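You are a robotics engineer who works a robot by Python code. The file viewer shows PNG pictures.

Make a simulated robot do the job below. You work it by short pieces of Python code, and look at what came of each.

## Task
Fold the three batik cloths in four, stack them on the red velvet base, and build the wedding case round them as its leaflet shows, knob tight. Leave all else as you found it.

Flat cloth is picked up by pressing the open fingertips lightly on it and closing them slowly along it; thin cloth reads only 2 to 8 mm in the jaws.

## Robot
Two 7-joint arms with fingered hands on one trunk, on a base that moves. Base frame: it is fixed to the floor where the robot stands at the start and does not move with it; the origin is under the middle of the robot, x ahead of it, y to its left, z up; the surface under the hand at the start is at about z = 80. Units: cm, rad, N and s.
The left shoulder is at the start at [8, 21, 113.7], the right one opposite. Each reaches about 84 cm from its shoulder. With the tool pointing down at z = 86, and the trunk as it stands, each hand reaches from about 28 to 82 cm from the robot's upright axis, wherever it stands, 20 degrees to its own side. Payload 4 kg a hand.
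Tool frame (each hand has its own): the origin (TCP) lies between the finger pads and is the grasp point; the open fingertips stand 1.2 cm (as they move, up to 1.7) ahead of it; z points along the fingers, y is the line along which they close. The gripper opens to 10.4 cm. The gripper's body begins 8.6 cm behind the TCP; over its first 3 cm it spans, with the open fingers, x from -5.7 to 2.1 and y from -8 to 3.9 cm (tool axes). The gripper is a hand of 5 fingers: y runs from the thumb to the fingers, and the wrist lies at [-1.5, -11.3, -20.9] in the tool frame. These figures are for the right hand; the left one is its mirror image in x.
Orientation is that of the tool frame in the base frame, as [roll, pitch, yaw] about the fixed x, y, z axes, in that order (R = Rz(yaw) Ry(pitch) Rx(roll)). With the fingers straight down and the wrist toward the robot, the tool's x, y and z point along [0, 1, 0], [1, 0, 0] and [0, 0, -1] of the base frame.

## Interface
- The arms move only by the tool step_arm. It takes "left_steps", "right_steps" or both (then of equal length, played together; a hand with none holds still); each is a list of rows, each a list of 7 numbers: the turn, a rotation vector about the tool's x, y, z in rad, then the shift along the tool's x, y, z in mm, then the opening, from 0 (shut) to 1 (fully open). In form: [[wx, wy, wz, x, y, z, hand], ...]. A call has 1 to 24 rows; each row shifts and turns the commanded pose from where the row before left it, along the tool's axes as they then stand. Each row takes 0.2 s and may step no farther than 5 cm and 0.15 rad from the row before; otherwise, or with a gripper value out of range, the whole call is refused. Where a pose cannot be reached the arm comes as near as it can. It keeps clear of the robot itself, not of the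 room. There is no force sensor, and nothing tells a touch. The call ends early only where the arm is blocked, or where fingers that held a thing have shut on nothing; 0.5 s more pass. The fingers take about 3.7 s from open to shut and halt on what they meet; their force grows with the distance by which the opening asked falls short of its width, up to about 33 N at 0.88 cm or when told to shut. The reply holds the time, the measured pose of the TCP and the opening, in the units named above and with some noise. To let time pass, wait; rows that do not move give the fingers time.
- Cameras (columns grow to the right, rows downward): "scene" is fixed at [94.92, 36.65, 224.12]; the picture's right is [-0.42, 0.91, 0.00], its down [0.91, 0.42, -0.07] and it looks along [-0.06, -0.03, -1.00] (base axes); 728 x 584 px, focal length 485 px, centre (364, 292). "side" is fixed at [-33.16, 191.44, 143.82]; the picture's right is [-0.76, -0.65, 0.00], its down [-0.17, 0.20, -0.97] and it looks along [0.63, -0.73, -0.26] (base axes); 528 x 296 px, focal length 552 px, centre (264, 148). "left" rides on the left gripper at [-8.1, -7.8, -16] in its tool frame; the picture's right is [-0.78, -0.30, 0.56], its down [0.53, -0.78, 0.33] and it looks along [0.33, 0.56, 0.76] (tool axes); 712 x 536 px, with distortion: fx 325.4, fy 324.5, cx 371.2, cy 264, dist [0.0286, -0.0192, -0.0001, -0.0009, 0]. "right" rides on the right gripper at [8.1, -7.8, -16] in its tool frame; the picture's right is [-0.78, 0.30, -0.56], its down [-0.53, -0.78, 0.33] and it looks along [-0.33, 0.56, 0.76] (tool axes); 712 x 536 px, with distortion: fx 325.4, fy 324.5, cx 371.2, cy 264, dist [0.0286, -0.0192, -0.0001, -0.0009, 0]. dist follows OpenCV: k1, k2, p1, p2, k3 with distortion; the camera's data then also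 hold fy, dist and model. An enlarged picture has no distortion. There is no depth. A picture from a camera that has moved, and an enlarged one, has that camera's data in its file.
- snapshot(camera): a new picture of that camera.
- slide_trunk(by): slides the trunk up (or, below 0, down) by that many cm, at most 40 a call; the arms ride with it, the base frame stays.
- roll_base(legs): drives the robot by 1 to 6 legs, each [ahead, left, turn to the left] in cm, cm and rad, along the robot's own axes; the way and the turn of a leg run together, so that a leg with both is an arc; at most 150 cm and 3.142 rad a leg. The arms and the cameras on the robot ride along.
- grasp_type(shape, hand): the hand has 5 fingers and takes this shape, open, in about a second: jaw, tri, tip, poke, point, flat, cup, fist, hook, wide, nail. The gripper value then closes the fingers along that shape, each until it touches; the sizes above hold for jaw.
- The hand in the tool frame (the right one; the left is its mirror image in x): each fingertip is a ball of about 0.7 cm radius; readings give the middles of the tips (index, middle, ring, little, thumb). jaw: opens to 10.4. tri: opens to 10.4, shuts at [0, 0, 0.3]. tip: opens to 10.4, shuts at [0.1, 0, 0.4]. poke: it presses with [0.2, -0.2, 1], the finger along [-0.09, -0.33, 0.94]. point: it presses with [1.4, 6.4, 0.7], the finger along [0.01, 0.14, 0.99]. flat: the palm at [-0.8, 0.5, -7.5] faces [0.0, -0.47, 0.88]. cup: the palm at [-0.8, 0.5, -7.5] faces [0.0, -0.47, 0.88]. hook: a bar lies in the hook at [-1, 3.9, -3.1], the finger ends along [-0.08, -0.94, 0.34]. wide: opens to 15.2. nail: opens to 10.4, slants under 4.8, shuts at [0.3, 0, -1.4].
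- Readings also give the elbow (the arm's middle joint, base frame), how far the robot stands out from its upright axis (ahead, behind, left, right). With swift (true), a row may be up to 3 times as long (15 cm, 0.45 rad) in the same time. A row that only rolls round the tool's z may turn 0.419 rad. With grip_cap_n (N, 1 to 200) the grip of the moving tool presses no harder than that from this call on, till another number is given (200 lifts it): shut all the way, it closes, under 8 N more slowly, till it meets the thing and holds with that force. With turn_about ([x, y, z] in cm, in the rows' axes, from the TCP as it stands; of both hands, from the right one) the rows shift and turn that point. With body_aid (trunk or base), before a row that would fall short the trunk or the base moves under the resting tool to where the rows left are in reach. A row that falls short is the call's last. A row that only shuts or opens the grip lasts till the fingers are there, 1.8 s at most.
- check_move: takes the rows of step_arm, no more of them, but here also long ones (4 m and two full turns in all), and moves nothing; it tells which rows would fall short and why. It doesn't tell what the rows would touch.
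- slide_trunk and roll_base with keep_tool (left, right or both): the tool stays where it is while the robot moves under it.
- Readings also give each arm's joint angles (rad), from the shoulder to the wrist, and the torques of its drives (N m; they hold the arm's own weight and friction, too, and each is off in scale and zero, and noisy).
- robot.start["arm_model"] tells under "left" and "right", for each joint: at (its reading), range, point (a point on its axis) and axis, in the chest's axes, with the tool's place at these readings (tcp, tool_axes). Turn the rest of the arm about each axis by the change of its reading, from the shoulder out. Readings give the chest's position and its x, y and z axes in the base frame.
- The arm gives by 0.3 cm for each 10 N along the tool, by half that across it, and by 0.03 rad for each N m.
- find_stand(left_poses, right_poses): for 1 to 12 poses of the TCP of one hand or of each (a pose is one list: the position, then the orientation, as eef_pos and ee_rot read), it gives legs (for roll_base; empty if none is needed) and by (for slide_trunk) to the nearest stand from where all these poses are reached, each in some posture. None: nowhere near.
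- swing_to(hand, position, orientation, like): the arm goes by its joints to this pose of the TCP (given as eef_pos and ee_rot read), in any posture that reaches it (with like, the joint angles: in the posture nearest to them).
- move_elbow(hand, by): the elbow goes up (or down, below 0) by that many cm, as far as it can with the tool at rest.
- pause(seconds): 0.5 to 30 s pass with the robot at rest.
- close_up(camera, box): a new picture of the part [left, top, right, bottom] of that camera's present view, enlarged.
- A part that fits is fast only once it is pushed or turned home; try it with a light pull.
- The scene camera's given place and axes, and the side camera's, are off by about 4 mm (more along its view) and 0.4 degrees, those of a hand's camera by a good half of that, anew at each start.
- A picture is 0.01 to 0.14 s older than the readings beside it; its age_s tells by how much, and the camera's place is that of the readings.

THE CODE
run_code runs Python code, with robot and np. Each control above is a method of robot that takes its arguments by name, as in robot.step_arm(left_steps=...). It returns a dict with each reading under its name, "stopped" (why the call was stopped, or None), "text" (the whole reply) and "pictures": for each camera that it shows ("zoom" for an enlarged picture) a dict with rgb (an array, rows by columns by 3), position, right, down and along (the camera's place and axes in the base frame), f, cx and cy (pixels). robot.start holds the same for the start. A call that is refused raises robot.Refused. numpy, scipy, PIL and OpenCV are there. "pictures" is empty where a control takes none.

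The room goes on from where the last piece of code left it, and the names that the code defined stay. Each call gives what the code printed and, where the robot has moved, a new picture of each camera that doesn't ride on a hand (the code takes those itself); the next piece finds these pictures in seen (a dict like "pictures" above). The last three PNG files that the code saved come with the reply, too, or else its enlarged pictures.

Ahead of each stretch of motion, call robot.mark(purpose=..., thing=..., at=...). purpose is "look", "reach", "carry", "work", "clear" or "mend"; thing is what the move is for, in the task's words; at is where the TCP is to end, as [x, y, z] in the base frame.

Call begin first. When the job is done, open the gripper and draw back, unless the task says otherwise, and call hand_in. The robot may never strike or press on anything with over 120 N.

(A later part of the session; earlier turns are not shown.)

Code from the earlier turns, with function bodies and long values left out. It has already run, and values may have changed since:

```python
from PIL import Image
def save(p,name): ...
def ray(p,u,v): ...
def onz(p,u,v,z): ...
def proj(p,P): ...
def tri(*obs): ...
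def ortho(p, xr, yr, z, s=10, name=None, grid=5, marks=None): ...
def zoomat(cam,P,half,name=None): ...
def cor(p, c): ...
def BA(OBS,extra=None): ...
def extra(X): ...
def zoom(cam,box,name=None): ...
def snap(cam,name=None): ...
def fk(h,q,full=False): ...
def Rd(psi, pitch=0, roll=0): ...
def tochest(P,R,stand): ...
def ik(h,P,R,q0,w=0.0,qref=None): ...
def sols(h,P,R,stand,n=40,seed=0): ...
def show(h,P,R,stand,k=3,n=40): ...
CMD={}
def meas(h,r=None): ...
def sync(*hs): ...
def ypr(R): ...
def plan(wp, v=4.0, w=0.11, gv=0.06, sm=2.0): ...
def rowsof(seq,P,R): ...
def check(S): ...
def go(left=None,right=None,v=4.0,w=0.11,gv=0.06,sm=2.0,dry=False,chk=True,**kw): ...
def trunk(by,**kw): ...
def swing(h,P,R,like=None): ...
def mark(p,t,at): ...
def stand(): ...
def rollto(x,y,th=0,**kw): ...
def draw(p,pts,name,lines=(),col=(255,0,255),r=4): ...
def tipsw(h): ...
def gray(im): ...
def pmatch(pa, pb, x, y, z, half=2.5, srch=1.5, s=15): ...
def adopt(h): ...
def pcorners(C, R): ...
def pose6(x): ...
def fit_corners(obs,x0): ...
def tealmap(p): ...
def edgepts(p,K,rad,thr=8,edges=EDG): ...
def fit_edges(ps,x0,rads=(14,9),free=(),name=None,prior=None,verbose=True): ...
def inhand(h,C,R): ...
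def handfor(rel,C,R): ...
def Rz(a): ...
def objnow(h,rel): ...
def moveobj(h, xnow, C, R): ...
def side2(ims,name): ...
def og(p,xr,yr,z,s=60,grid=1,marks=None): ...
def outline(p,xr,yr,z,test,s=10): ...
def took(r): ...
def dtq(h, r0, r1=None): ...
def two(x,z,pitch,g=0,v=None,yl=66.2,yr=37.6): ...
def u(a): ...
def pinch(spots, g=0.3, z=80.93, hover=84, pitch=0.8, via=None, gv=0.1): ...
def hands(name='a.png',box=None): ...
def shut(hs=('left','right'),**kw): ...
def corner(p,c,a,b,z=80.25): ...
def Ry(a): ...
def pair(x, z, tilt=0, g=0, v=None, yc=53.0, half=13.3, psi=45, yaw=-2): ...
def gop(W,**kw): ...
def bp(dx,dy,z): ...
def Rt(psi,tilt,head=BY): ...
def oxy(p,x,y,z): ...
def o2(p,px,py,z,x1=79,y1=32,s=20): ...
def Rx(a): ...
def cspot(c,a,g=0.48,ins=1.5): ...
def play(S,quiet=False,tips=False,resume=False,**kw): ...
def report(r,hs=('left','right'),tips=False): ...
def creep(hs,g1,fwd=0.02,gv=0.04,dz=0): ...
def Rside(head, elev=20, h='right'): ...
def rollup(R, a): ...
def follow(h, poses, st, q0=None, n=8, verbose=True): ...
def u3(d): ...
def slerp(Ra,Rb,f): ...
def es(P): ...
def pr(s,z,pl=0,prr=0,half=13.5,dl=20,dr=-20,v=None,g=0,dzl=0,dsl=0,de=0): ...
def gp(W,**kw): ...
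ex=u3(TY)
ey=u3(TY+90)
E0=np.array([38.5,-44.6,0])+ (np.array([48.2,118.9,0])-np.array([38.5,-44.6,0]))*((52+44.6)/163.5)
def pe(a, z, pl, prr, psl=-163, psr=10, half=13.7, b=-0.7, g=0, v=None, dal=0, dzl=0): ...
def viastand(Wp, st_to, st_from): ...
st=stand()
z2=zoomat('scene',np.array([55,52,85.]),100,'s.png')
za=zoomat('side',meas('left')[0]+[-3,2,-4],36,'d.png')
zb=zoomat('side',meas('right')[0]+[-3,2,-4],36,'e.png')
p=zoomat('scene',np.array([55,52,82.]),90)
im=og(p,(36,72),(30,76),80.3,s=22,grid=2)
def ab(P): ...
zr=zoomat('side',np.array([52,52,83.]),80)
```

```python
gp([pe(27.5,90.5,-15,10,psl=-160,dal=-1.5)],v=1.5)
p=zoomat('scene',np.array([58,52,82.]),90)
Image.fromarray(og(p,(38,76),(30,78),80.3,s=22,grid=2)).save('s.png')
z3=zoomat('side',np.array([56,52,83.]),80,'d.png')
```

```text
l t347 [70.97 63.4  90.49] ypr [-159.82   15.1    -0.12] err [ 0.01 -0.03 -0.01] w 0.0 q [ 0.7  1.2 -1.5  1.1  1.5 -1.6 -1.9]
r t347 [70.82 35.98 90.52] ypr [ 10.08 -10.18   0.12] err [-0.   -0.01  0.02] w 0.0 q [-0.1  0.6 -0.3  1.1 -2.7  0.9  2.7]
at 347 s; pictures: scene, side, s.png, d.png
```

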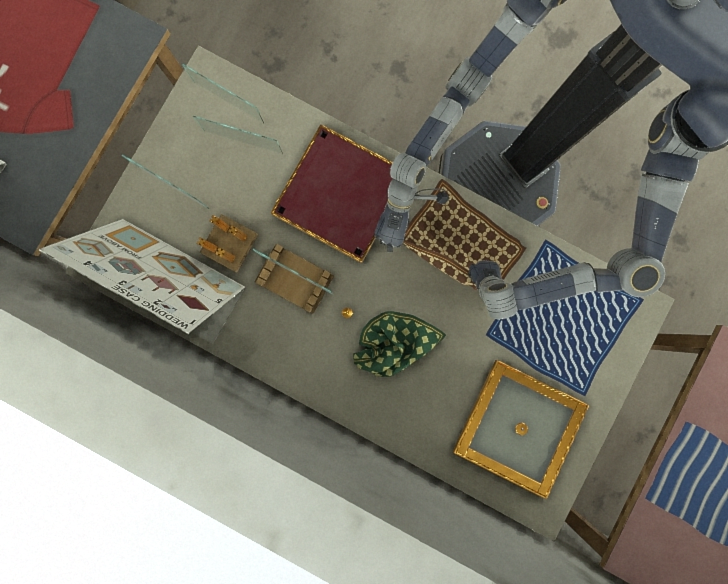

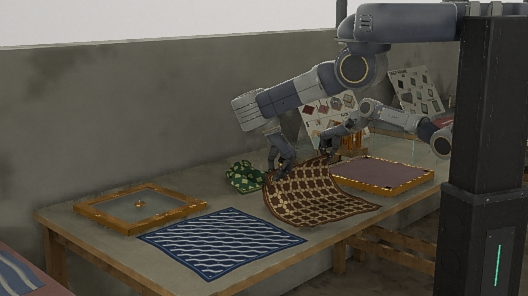

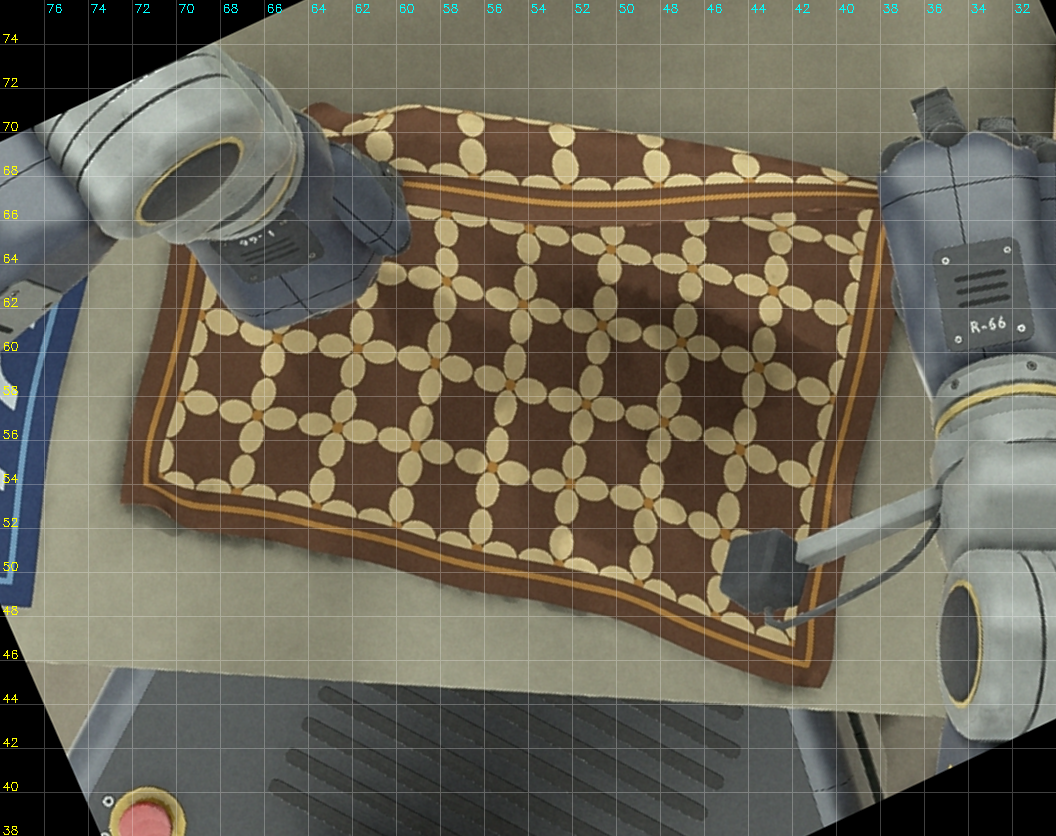

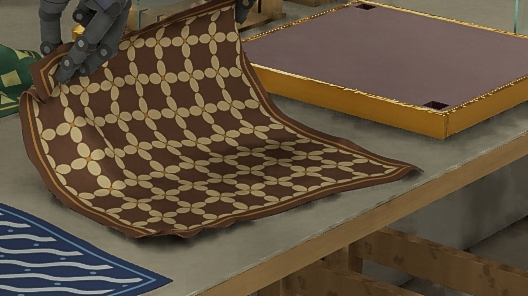

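```python
TR=np.array([44.8,40.8,80.1]); TL=np.array([53.1,72.5,80.1])
def fb(dl,hl,dr,hr,pl,prr,psl,psr,rl=-4.3,rr=1.6,g=0,v=None):
    r_=(TL-TR)/np.linalg.norm(TL-TR); d_=np.array([r_[1],-r_[0],0])
    exx=(g,) if v is None else (g,v)
    return (TL+dl*d_+rl*r_+[0,0,hl],Rd(psl,pl))+exx,(TR+dr*d_+rr*r_+[0,0,hr],Rd(psr,prr))+exx
W=[fb(17,12.2,20,13.3,-20,18,-165,10),fb(13,11.5,13,12.5,-30,30,-172,5),fb(9,8,8.3,8.5,-40,40,-178,0)]
for i,h in enumerate(('left','right')): follow(h,[p_[i][:2] for p_ in W+[fb(6.4,4,5.2,4,-48,48,-180,-4)]],stand())
gp(W+[fb(6.4,4,5.2,4,-48,48,-180,-4)],v=1.5,dry=True)
```

```text
l [68.5 64.  92.3] err 0.00 margin 0.43 (j6) [ 0.8  1.2 -1.5  1.3  1.5 -1.6 -1.9]
l [64.6 65.  91.6] err 0.00 margin 0.50 (j6) [ 0.9  1.1 -1.7  1.6  1.3 -1.5 -1.8]
l [60.7 66.1 88.1] err 0.00 margin 0.62 (j6) [ 1.   1.1 -1.9  1.8  0.9 -1.4 -1.6]
l [58.2 66.7 84.1] err 0.00 margin 0.41 (j3) [ 1.   1.  -2.2  1.9  0.6 -1.3 -1.4]
r [64.6 37.3 93.4] err 0.00 margin 0.21 (j5) [-0.   0.3 -0.3  1.5 -2.7  0.9  2.7]
r [57.8 39.1 92.6] err 0.00 margin 0.32 (j5) [ 0.  -0.  -0.2  1.7 -2.5  0.6  2.5]
r [53.2 40.2 88.6] err 0.00 margin 0.85 (j2) [-0.1 -0.3 -0.1  1.7 -1.7  0.3  1.6]
r [50.2 41.  84.1] err 0.00 margin 0.73 (j2) [ 0.3 -0.4 -0.3  1.4 -0.9  0.5  0.6]
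20 rows every row is in reach
left fingertips at the last pose, as now bent (base frame): [[58.4, 67.6, 83.9], [58.4, 65.9, 83.6], [53.6, 64.2, 88.9], [53.2, 63.0, 89.2], [59.3, 66.7, 84.8]]
right fingertips at the last pose, as now bent (base frame): [[50.5, 41.8, 83.9], [50.4, 40.2, 83.8], [44.9, 38.9, 88.2], [44.3, 37.8, 88.3], [49.9, 41.1, 83.2]]
at 347 s; pictures: scene, side
```

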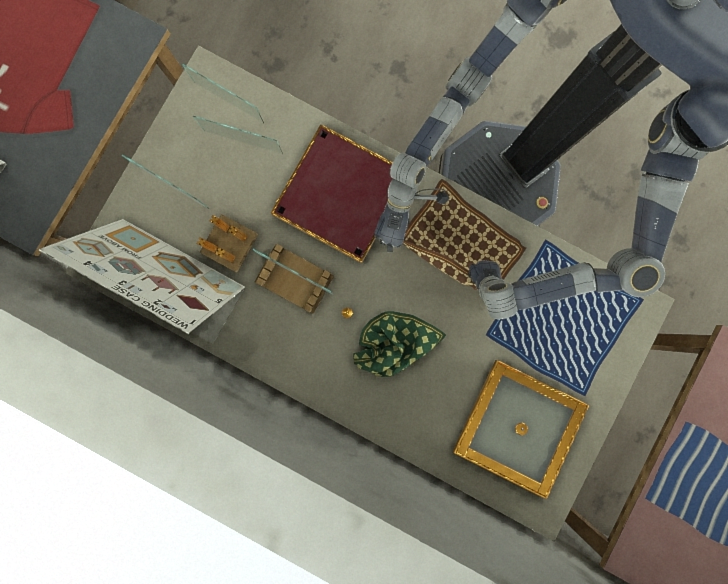

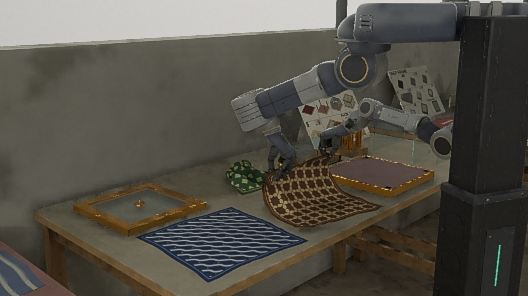

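```python
mark('work','brown batik cloth',list(np.round(W[-1][1][0],1)))
gp(W,v=1.5)
hands('a.png')
p=zoomat('scene',np.array([58,54,82.]),90)
Image.fromarray(og(p,(38,76),(30,78),80.3,s=22,grid=2)).save('s.png')
z3=zoomat('side',np.array([56,54,83.]),70,'d.png')
```

```text
l t351 [60.7  66.04 88.09] ypr [-177.73   39.8     0.07] err [-0.02 -0.02 -0.01] w 0.0 q [ 1.   1.1 -1.9  1.8  0.9 -1.4 -1.6]
r t351 [53.19 40.22 88.56] ypr [  0.02 -39.8    0.07] err [-0.04 -0.03 -0.04] w 0.0 q [-0.1 -0.3 -0.1  1.7 -1.8  0.3  1.7]
at 351 s; pictures: scene, side, a.png, s.png, d.png
```

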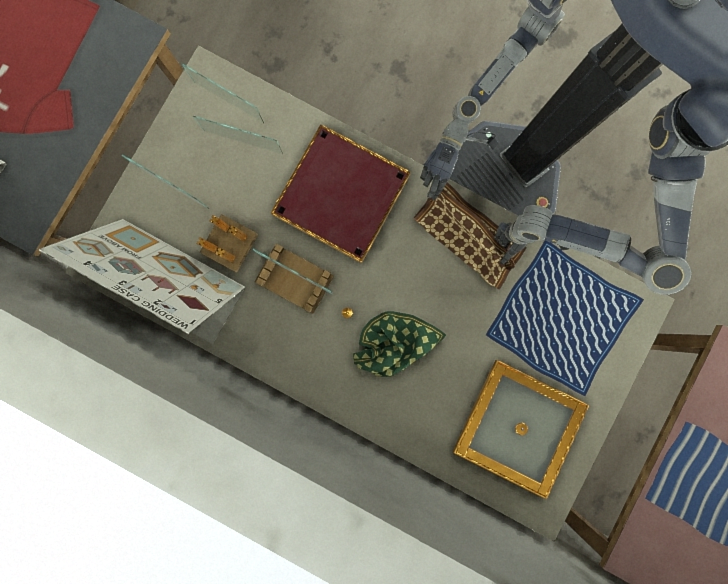

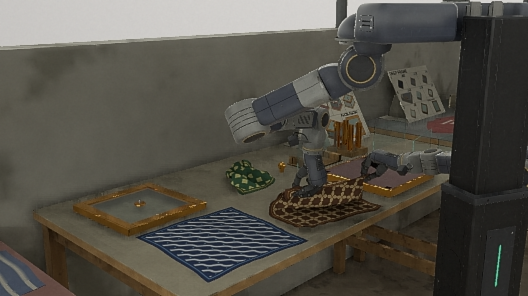

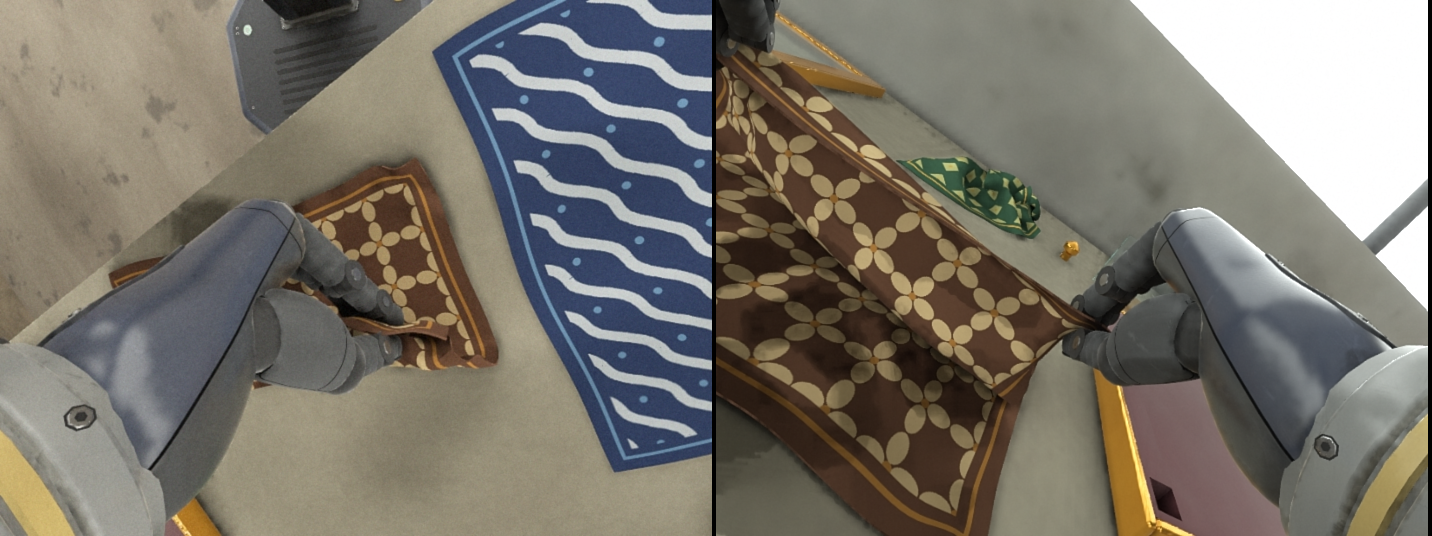

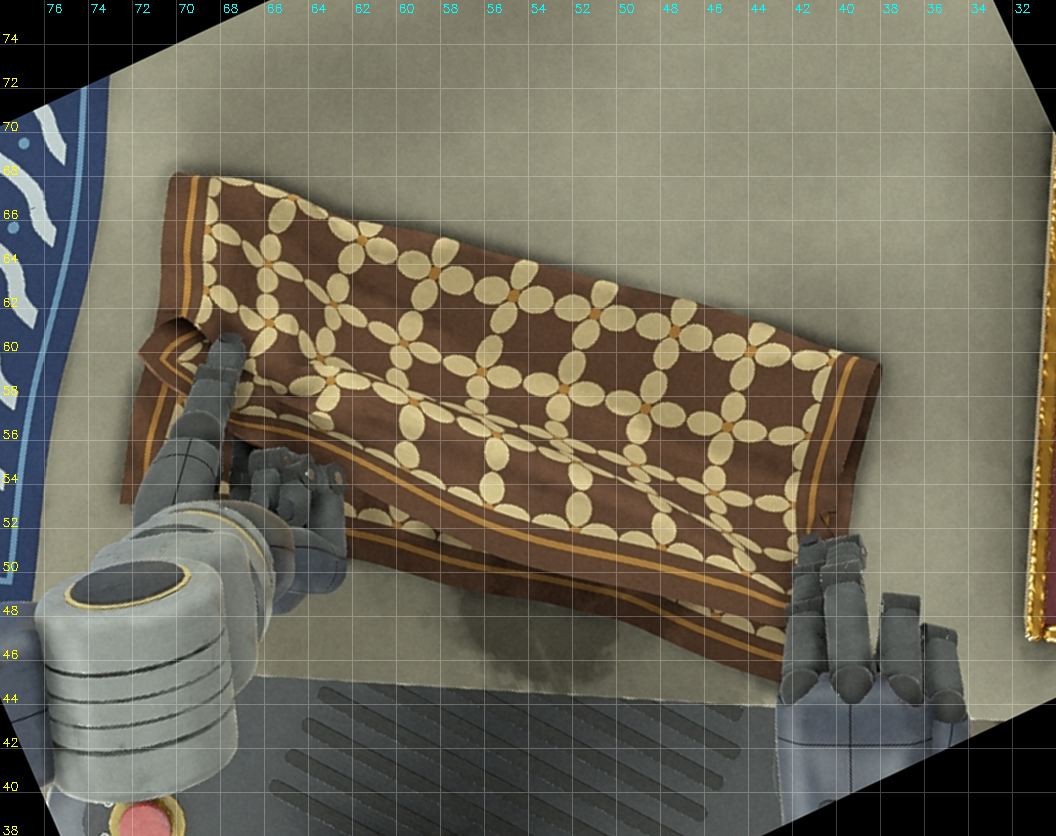

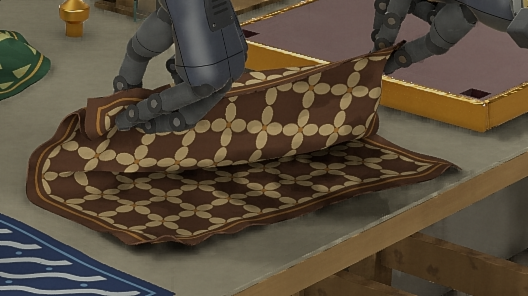

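```python
gp([fb(12.2,7.2,11.6,7.4,-44,44,-180,-2)],v=1.0)
hands('a.png')
p=zoomat('scene',np.array([58,54,82.]),90)
Image.fromarray(og(p,(38,76),(30,78),81.5,s=22,grid=2)).save('s.png')
z3=zoomat('side',np.array([58,56,83.]),60,'d.png')
```

```text
l t353 [63.82 65.23 87.37] ypr [-179.9    43.98   -0.08] err [ 0.01 -0.02  0.07] w 0.0 q [ 0.9  1.1 -1.9  1.7  0.9 -1.3 -1.7]
r t353 [56.38 39.32 87.46] ypr [ -1.99 -44.09  -0.  ] err [-0.05 -0.09 -0.04] w 0.0 q [ 0.  -0.2 -0.2  1.5 -1.2  0.2  1.1]
at 353 s; pictures: scene, side, a.png, s.png, d.png
```

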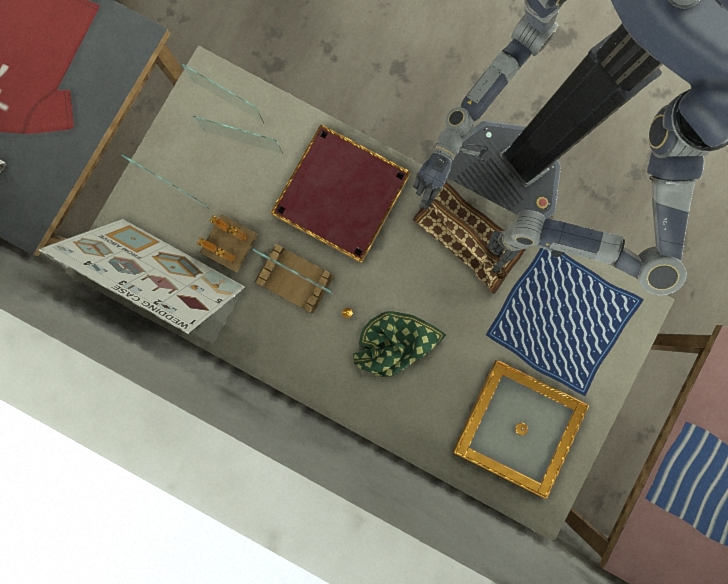

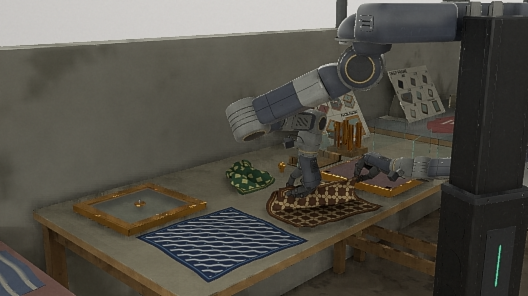

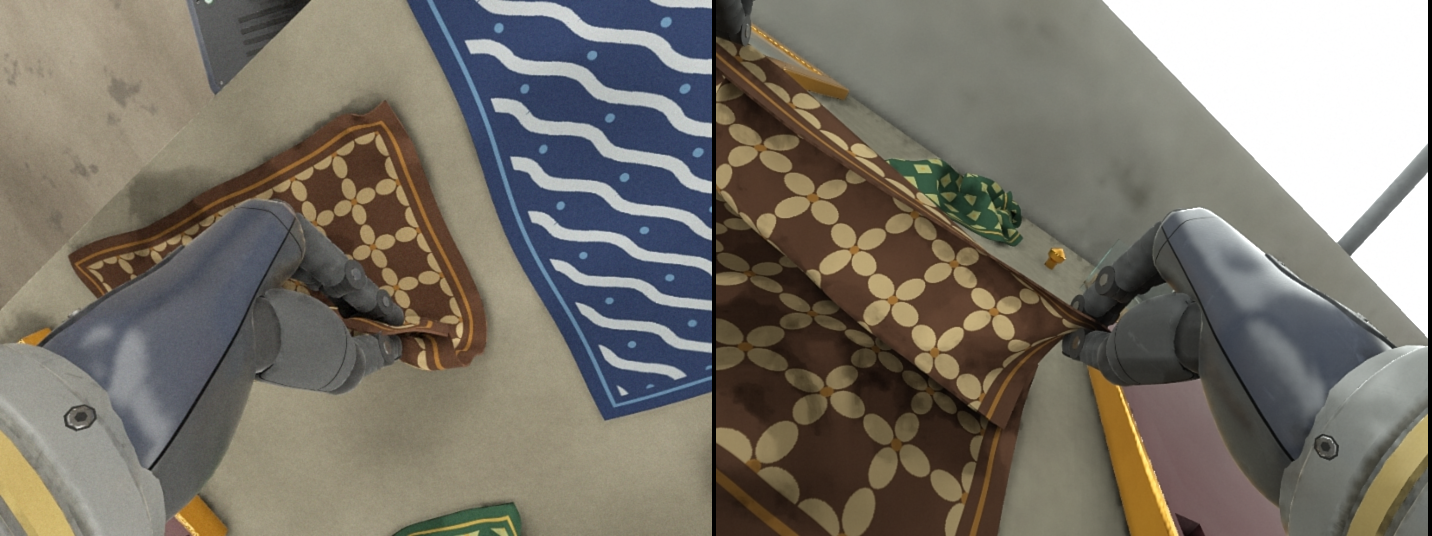

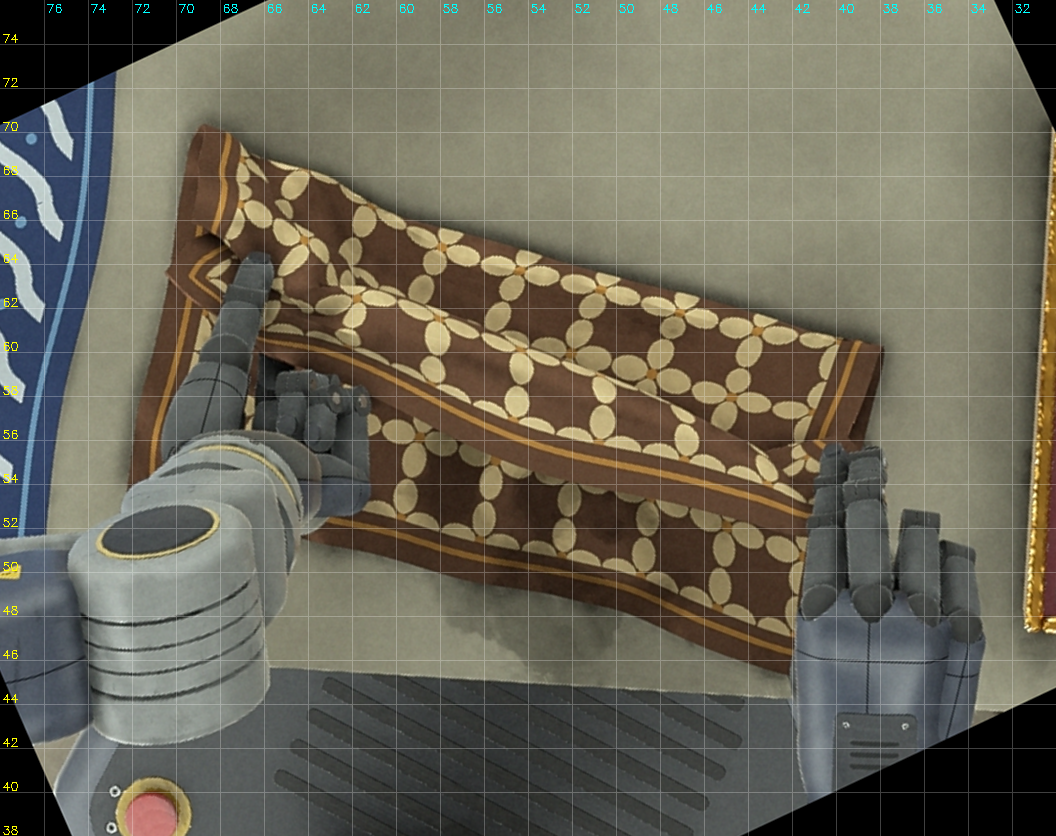

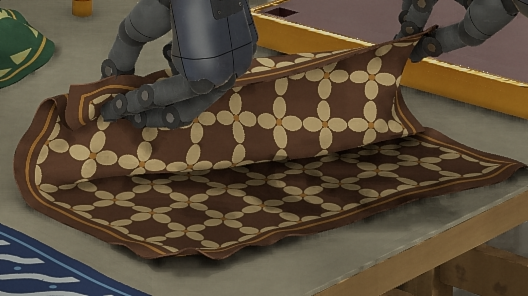

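```python
gp([fb(9,5.9,8,6.2,-44,46,-180,-4),fb(6.3,3.6,4.6,3.5,-44,50,-182,-6)],v=1.2)
hands('a.png')
p=zoomat('scene',np.array([58,54,82.]),90)
Image.fromarray(og(p,(38,76),(30,78),81.5,s=22,grid=2)).save('s.png')
z3=zoomat('side',np.array([56,56,83.]),60,'d.png')
```

```text
l t355 [58.06 66.72 83.73] ypr [178.21  43.92   0.  ] err [-0.05 -0.02  0.03] w 0.0 q [ 1.   1.  -2.1  1.8  0.7 -1.3 -1.6]
r t355 [49.61 41.22 83.58] ypr [ -6.31 -50.11   0.18] err [-0.05  0.04 -0.02] w 0.0 q [ 0.4 -0.4 -0.4  1.4 -0.8  0.6  0.5]
at 355 s; pictures: scene, side, a.png, s.png, d.png
```

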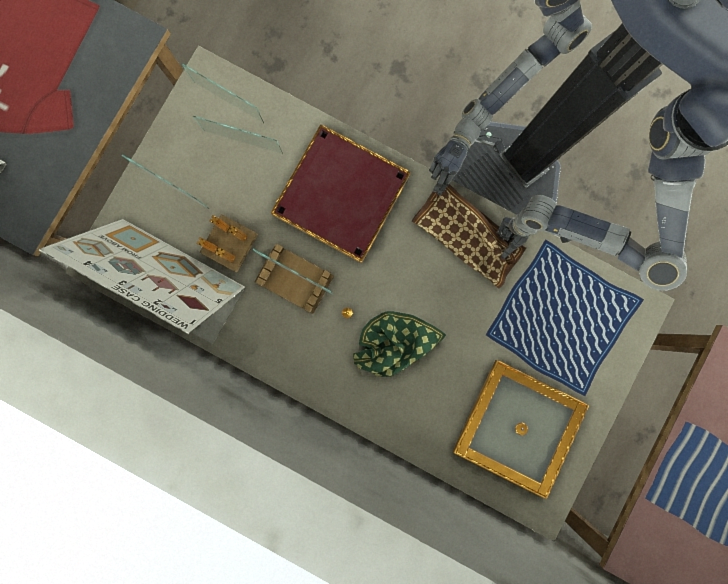

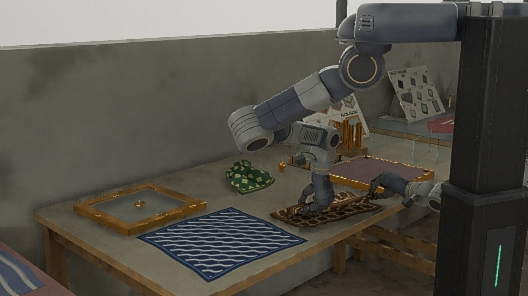

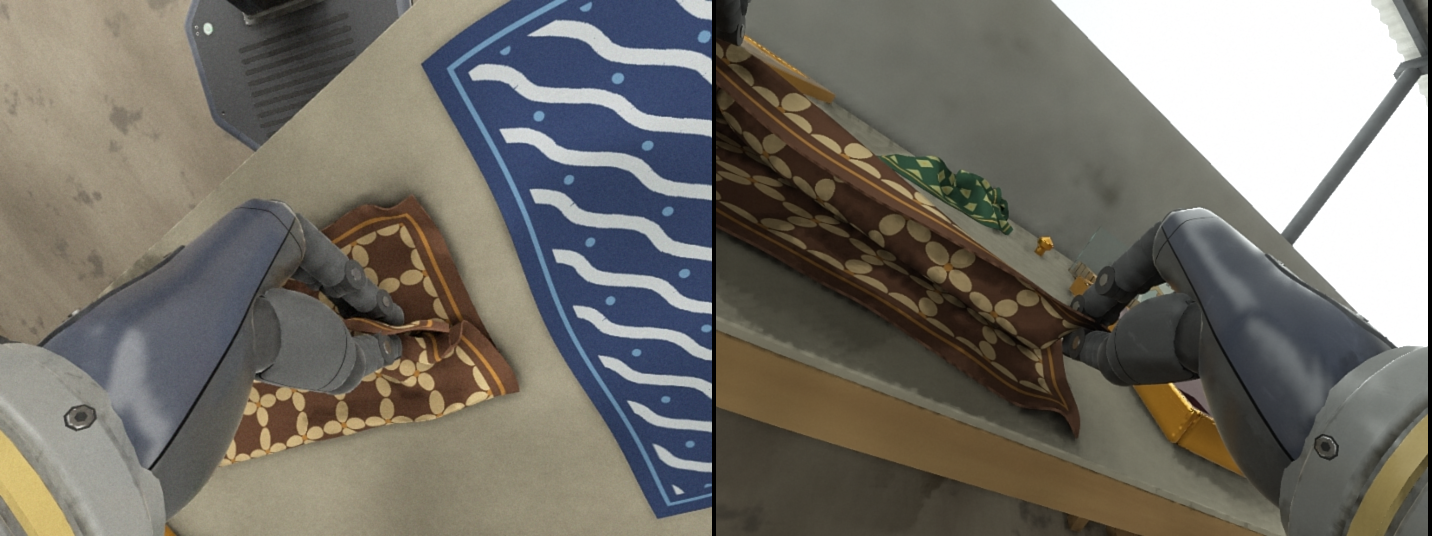

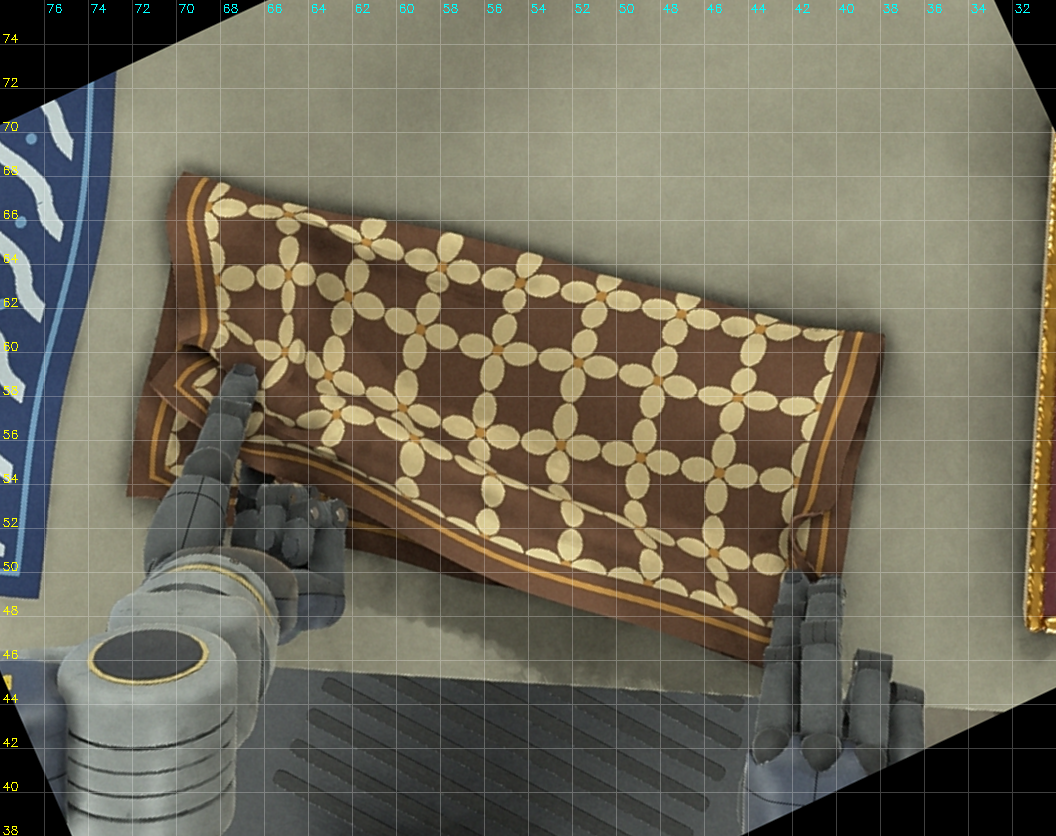

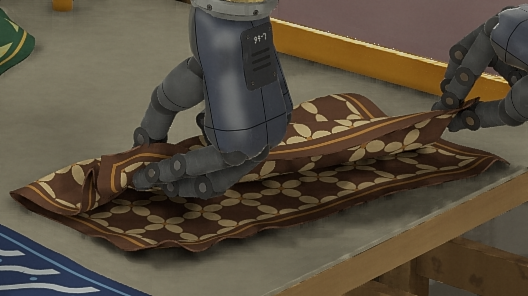

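```python
mark('mend','brown batik cloth',list(np.round(fb(6.3,3.6,5,3.5,0,0,0,0)[1][0],1)))
gp([fb(9,7,8,7.3,-44,46,-180,-4),fb(15,10.3,15.5,11,-44,44,-178,0),fb(18,8,19,8.5,-44,44,-178,0),fb(17.5,5.5,18,5.5,-44,48,-178,-2)],v=1.8)
p=zoomat('scene',np.array([58,54,82.]),90)
Image.fromarray(og(p,(38,76),(30,78),81.5,s=22,grid=2)).save('s.png')
z3=zoomat('side',np.array([60,56,83.]),60,'d.png')
```

```text
l t358 [69.   63.87 85.6 ] ypr [-178.51   43.92   -0.32] err [ 0.06 -0.04 -0.  ] w 0.0 q [ 0.8  1.1 -1.8  1.5  1.  -1.3 -1.8]
r t358 [62.59 37.79 85.59] ypr [ -1.75 -48.1   -0.17] err [-0.03  0.   -0.01] w 0.0 q [-0.3  0.   0.   1.2 -0.6  0.3  0.6]
at 358 s; pictures: scene, side, s.png, d.png
```

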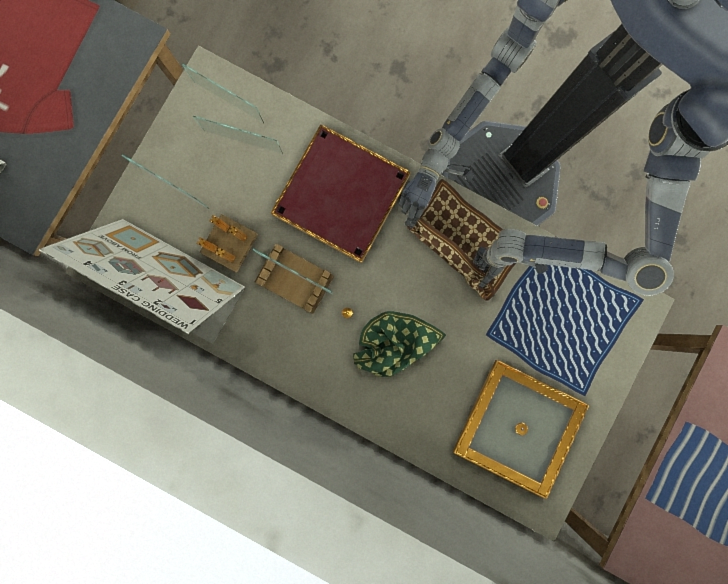

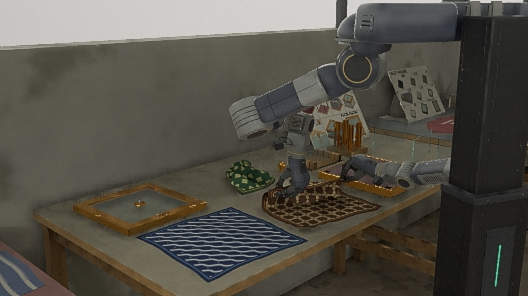

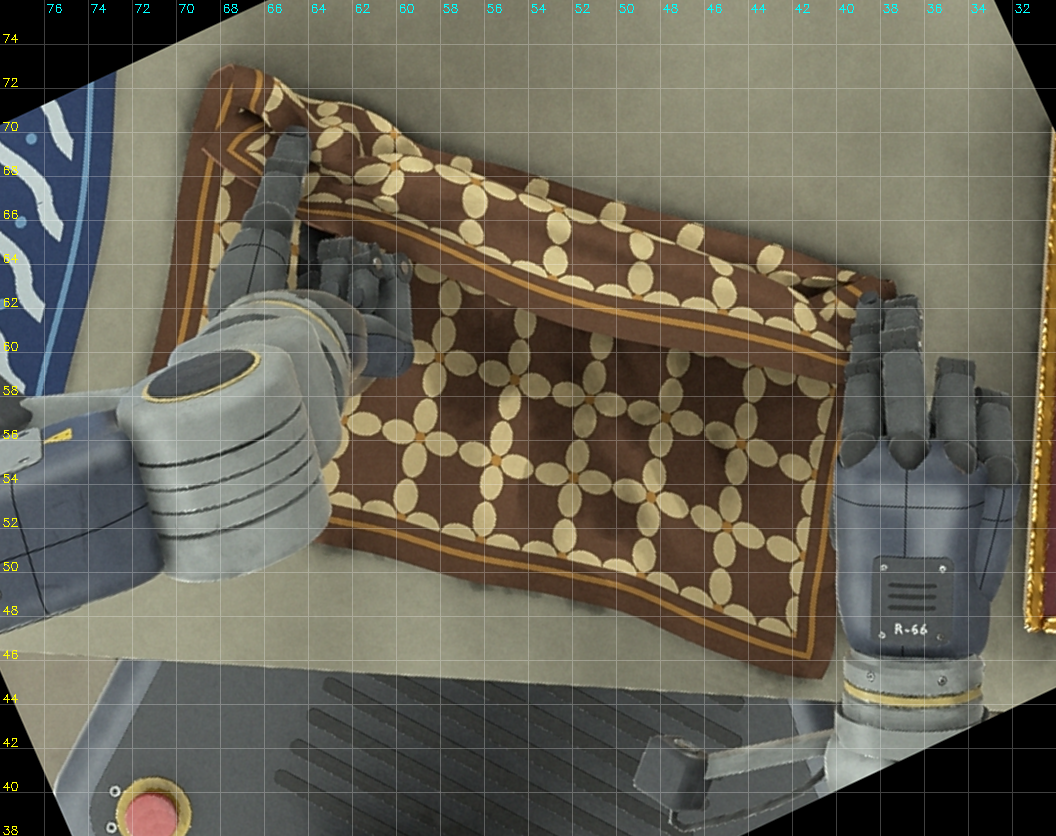

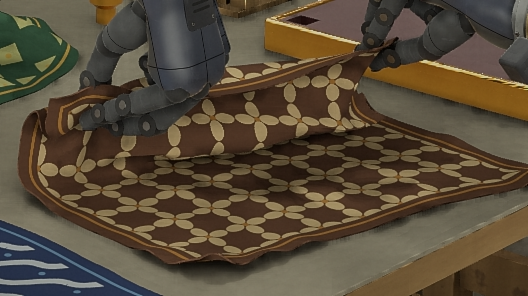

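```python
gp([fb(13,4.3,13,4.3,-44,50,-180,-4),fb(6.6,3.3,5.2,3.2,-44,52,-183,-8)],v=1.3)
hands('a.png')
p=zoomat('scene',np.array([58,54,82.]),90)
Image.fromarray(og(p,(38,76),(30,78),81.5,s=22,grid=2)).save('s.png')
z3=zoomat('side',np.array([56,56,83.]),60,'d.png')
```

```text
l t361 [58.42 66.61 83.39] ypr [177.3   43.92   0.  ] err [ 0.02 -0.06 -0.01] w 0.0 q [ 1.   1.  -2.1  1.8  0.7 -1.3 -1.6]
r t361 [50.22 41.   83.26] ypr [ -8.31 -51.89   0.09] err [-0.02 -0.03 -0.04] w 0.0 q [-0.1 -0.4 -0.2  1.3 -0.1  0.6  0. ]
at 361 s; pictures: scene, side, a.png, s.png, d.png
```

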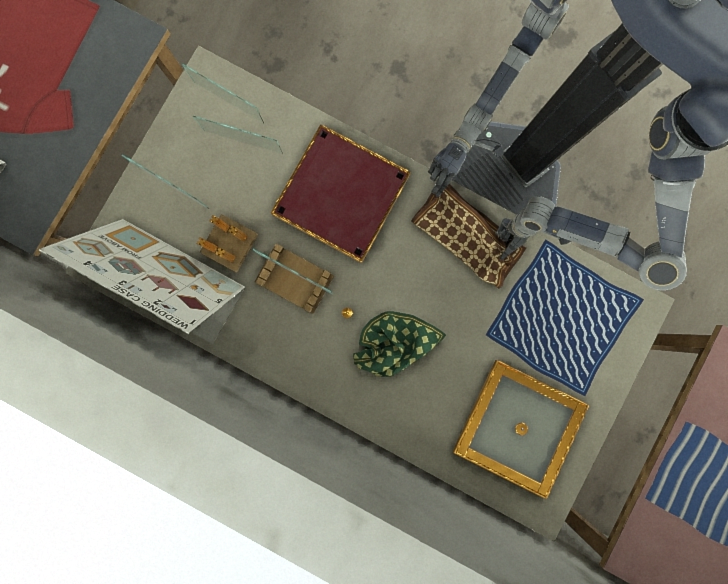

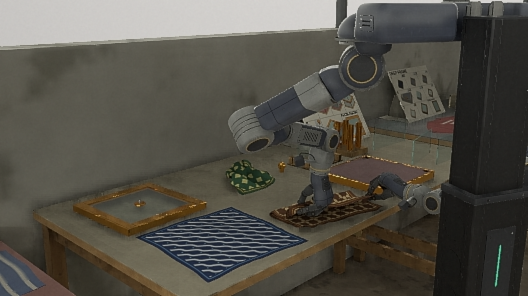

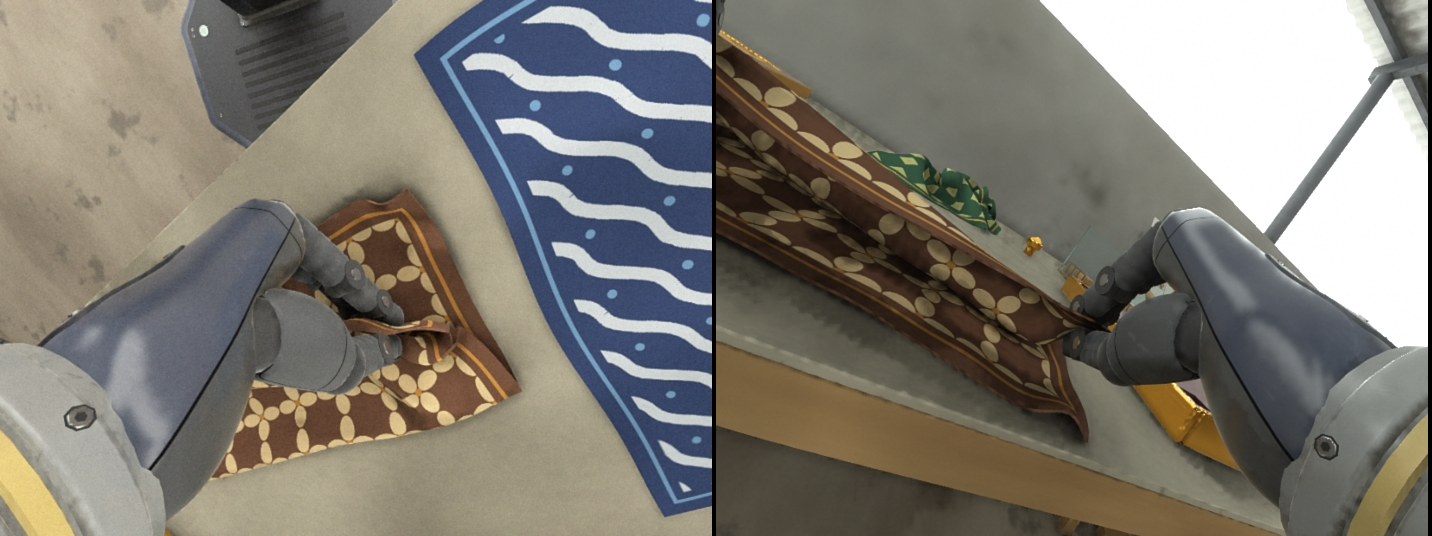

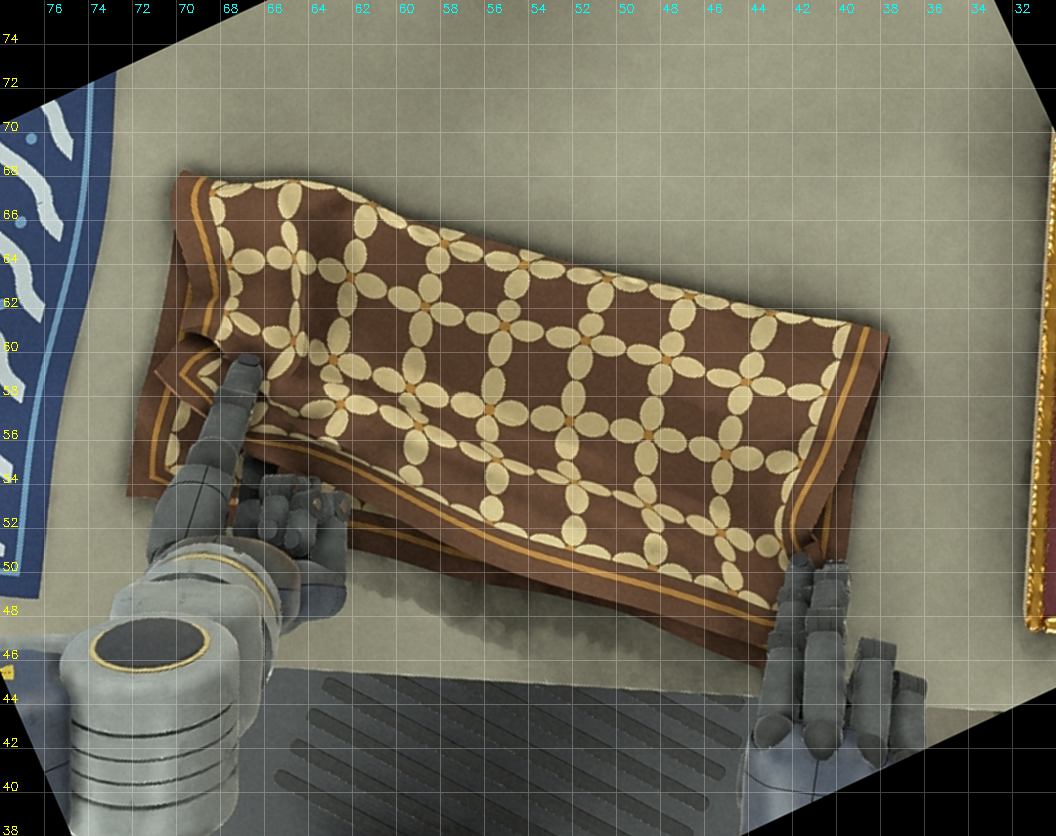

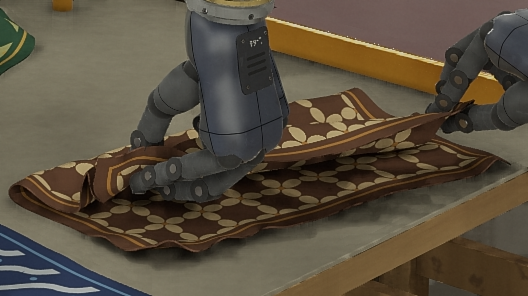

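```python
mark('clear','brown batik cloth',list(np.round(fb(0,3,-3,3,0,0,0,0)[1][0],1)))
gp([fb(6.5,3.3,5.1,3.2,-44,52,-183,-8,g=0.13)],v=1.0,gv=0.05)
gp([fb(2.5,3.1,1.5,3.0,-44,52,-183,-8,rl=-1.0,rr=0.3,g=0.15),fb(-2,3.3,-2.5,3.2,-44,52,-183,-8,rl=2.5,rr=-1.3,g=0.2)],v=1.2)
hands('a.png')
p=zoomat('scene',np.array([58,54,82.]),90)
Image.fromarray(og(p,(38,76),(30,78),81,s=22,grid=2)).save('s.png')
z3=zoomat('side',np.array([56,56,83.]),60,'d.png')
```

```text
l t363 [58.29 66.63 83.37] ypr [177.3   43.92  -0.08] err [-0.01 -0.06 -0.03] w 1.24 q [ 1.   1.  -2.1  1.8  0.7 -1.3 -1.6]
r t363 [50.06 41.04 83.31] ypr [ -8.2  -51.89   0.09] err [-0.08 -0.02  0.01] w 1.32 q [-0.1 -0.4 -0.2  1.4 -0.1  0.6  0. ]
l t366 [51.72 75.37 83.42] ypr [177.3   43.92   0.  ] err [-0.08 -0.06  0.02] w 2.0 q [ 1.4  1.1 -2.5  2.1  0.5 -1.1 -1.5]
r t366 [41.97 40.2  83.36] ypr [ -8.2  -51.89   0.09] err [-0.08  0.02  0.06] w 2.0 q [-0.2 -0.6 -0.   1.4 -0.1  0.7  0.1]
at 366 s; pictures: scene, side, a.png, s.png, d.png
```

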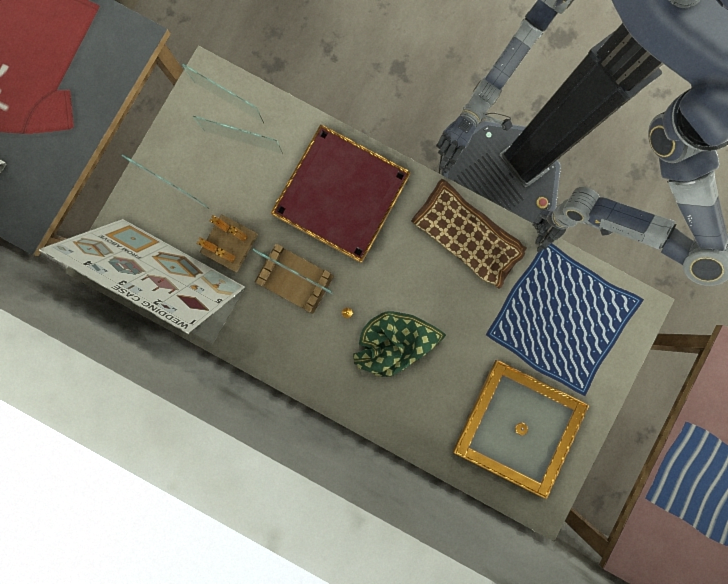

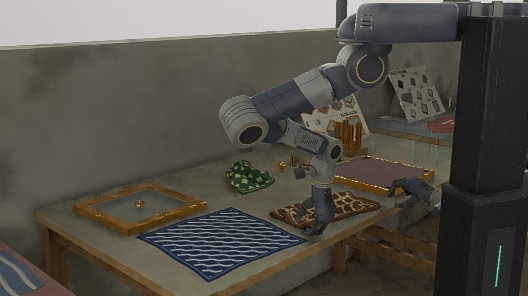

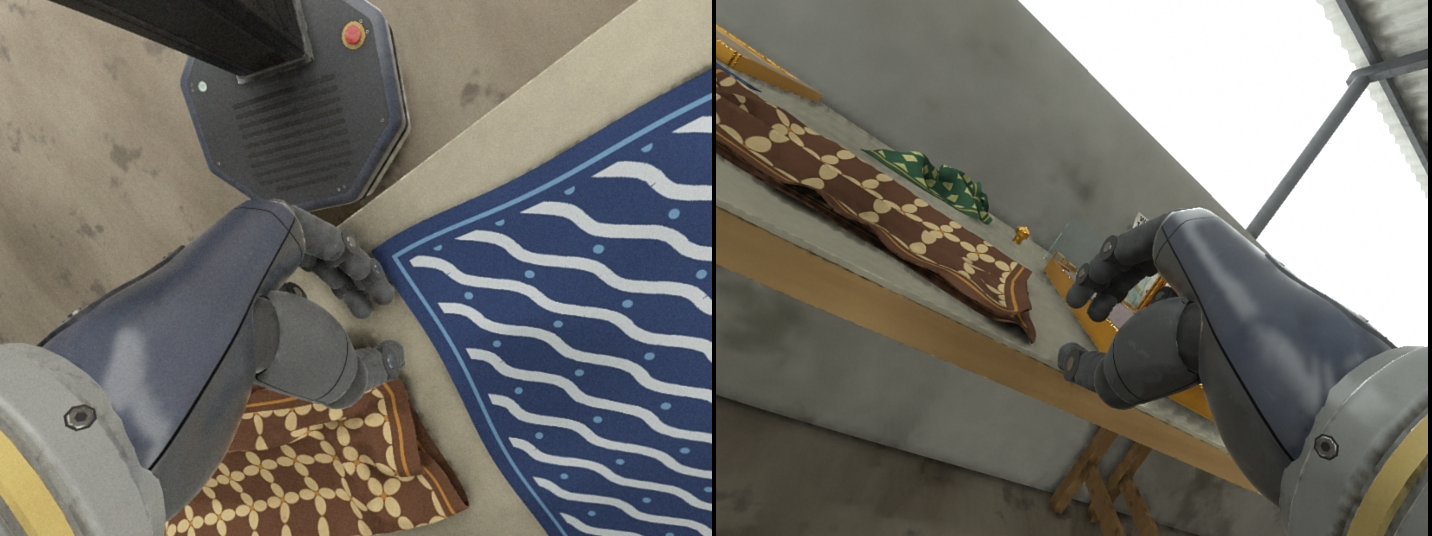

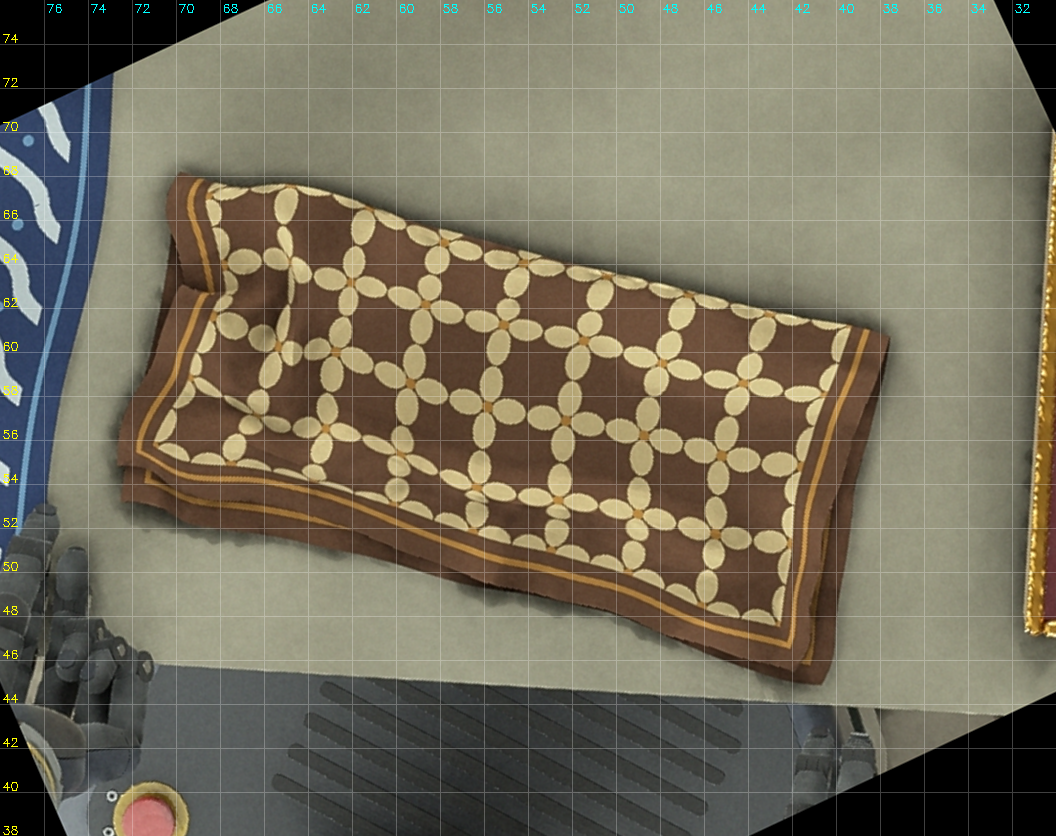

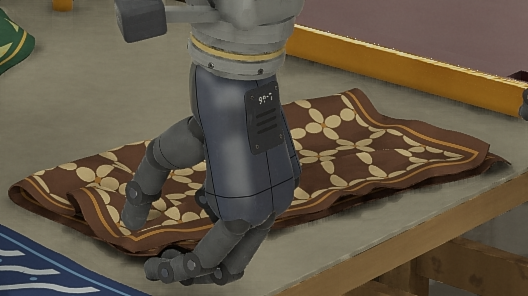

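```python
stN=(8,40,0); st=stand()
SC=np.array([57.06,56.2,0])
Rpre=(SC+[0,0,91],Rd(76.5,1.0),1.0); Lpark=(np.array([43.,77,102]),Rd(-60,10),0.2)
Rp0,Lp0=viastand(Rpre,stN,st),viastand(Lpark,stN,st)
Lup=(CMD['left'][0]+[-0.5,1,6],CMD['left'][1],0.2); Rup=(CMD['right'][0]+[1,0,7],Rd(0,45),0.35)
o=follow('right',[Rup[:2],Rp0[:2]],st); o2=follow('left',[Lup[:2],Lp0[:2]],st)
follow('right',[(SC+[0,0,80.9],Rd(76.5,1)),(SC+[0,0,100],Rd(76.5,1)),(bp(9,0,100),Rd(-3.4,0)),(bp(-8,0,85),Rd(-3.4,45))],(8,40,0,129.3),q0=o[-1][0])
go(left=[Lup,Lp0],right=[Rup,Rp0],v=3,dry=True)
```

```text
r [43.1 40.2 90.3] err 0.00 margin 0.48 (j2) [-0.6 -0.7  0.2  1.8 -0.2  0.3  0.3]
r [65.9 56.5 91. ] err 0.00 margin 0.69 (j6) [-1.   0.9  1.   1.  -0.1 -1.3 -1.2]
l [51.3 76.4 89.4] err 0.00 margin 0.15 (j3) [ 1.4  1.2 -2.4  2.3  0.6 -1.2 -1.5]
l [ 63.2  81.4 102. ] err 0.00 margin 0.05 (j1) [ 1.8  1.4 -1.7  1.7  2.2 -1.2 -1.4]
r [57.1 56.2 80.9] err 0.00 margin 0.69 (j4) [-0.9  0.8  1.   0.7 -0.  -1.  -1.3]
r [ 57.1  56.2 100. ] err 0.00 margin 0.48 (j6) [-1.   1.   0.9  1.2 -0.1 -1.5 -1.1]
r [ 71.2  14.7 100. ] err 0.00 margin 0.74 (j6) [-0.5  1.   1.1  1.3 -0.5 -1.3 -0.6]
r [54.2 15.7 85. ] err 0.45 margin 0.00 (j3) [-1.6  0.6  2.6  1.5  1.5 -0.8 -2.1]
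22 rows every row is in reach
left fingertips at the last pose, as now bent (base frame): [[62.4, 79.6, 101.9], [64.1, 79.6, 101.9], [65.7, 83.1, 107.3], [66.7, 83.4, 108.0], [63.2, 83.1, 101.4]]
right fingertips at the last pose, as now bent (base frame): [[66.3, 58.4, 90.7], [67.6, 57.2, 90.7], [67.1, 54.2, 96.5], [67.9, 53.4, 97.2], [64.6, 55.1, 90.7]]
at 366 s; pictures: scene, side
```

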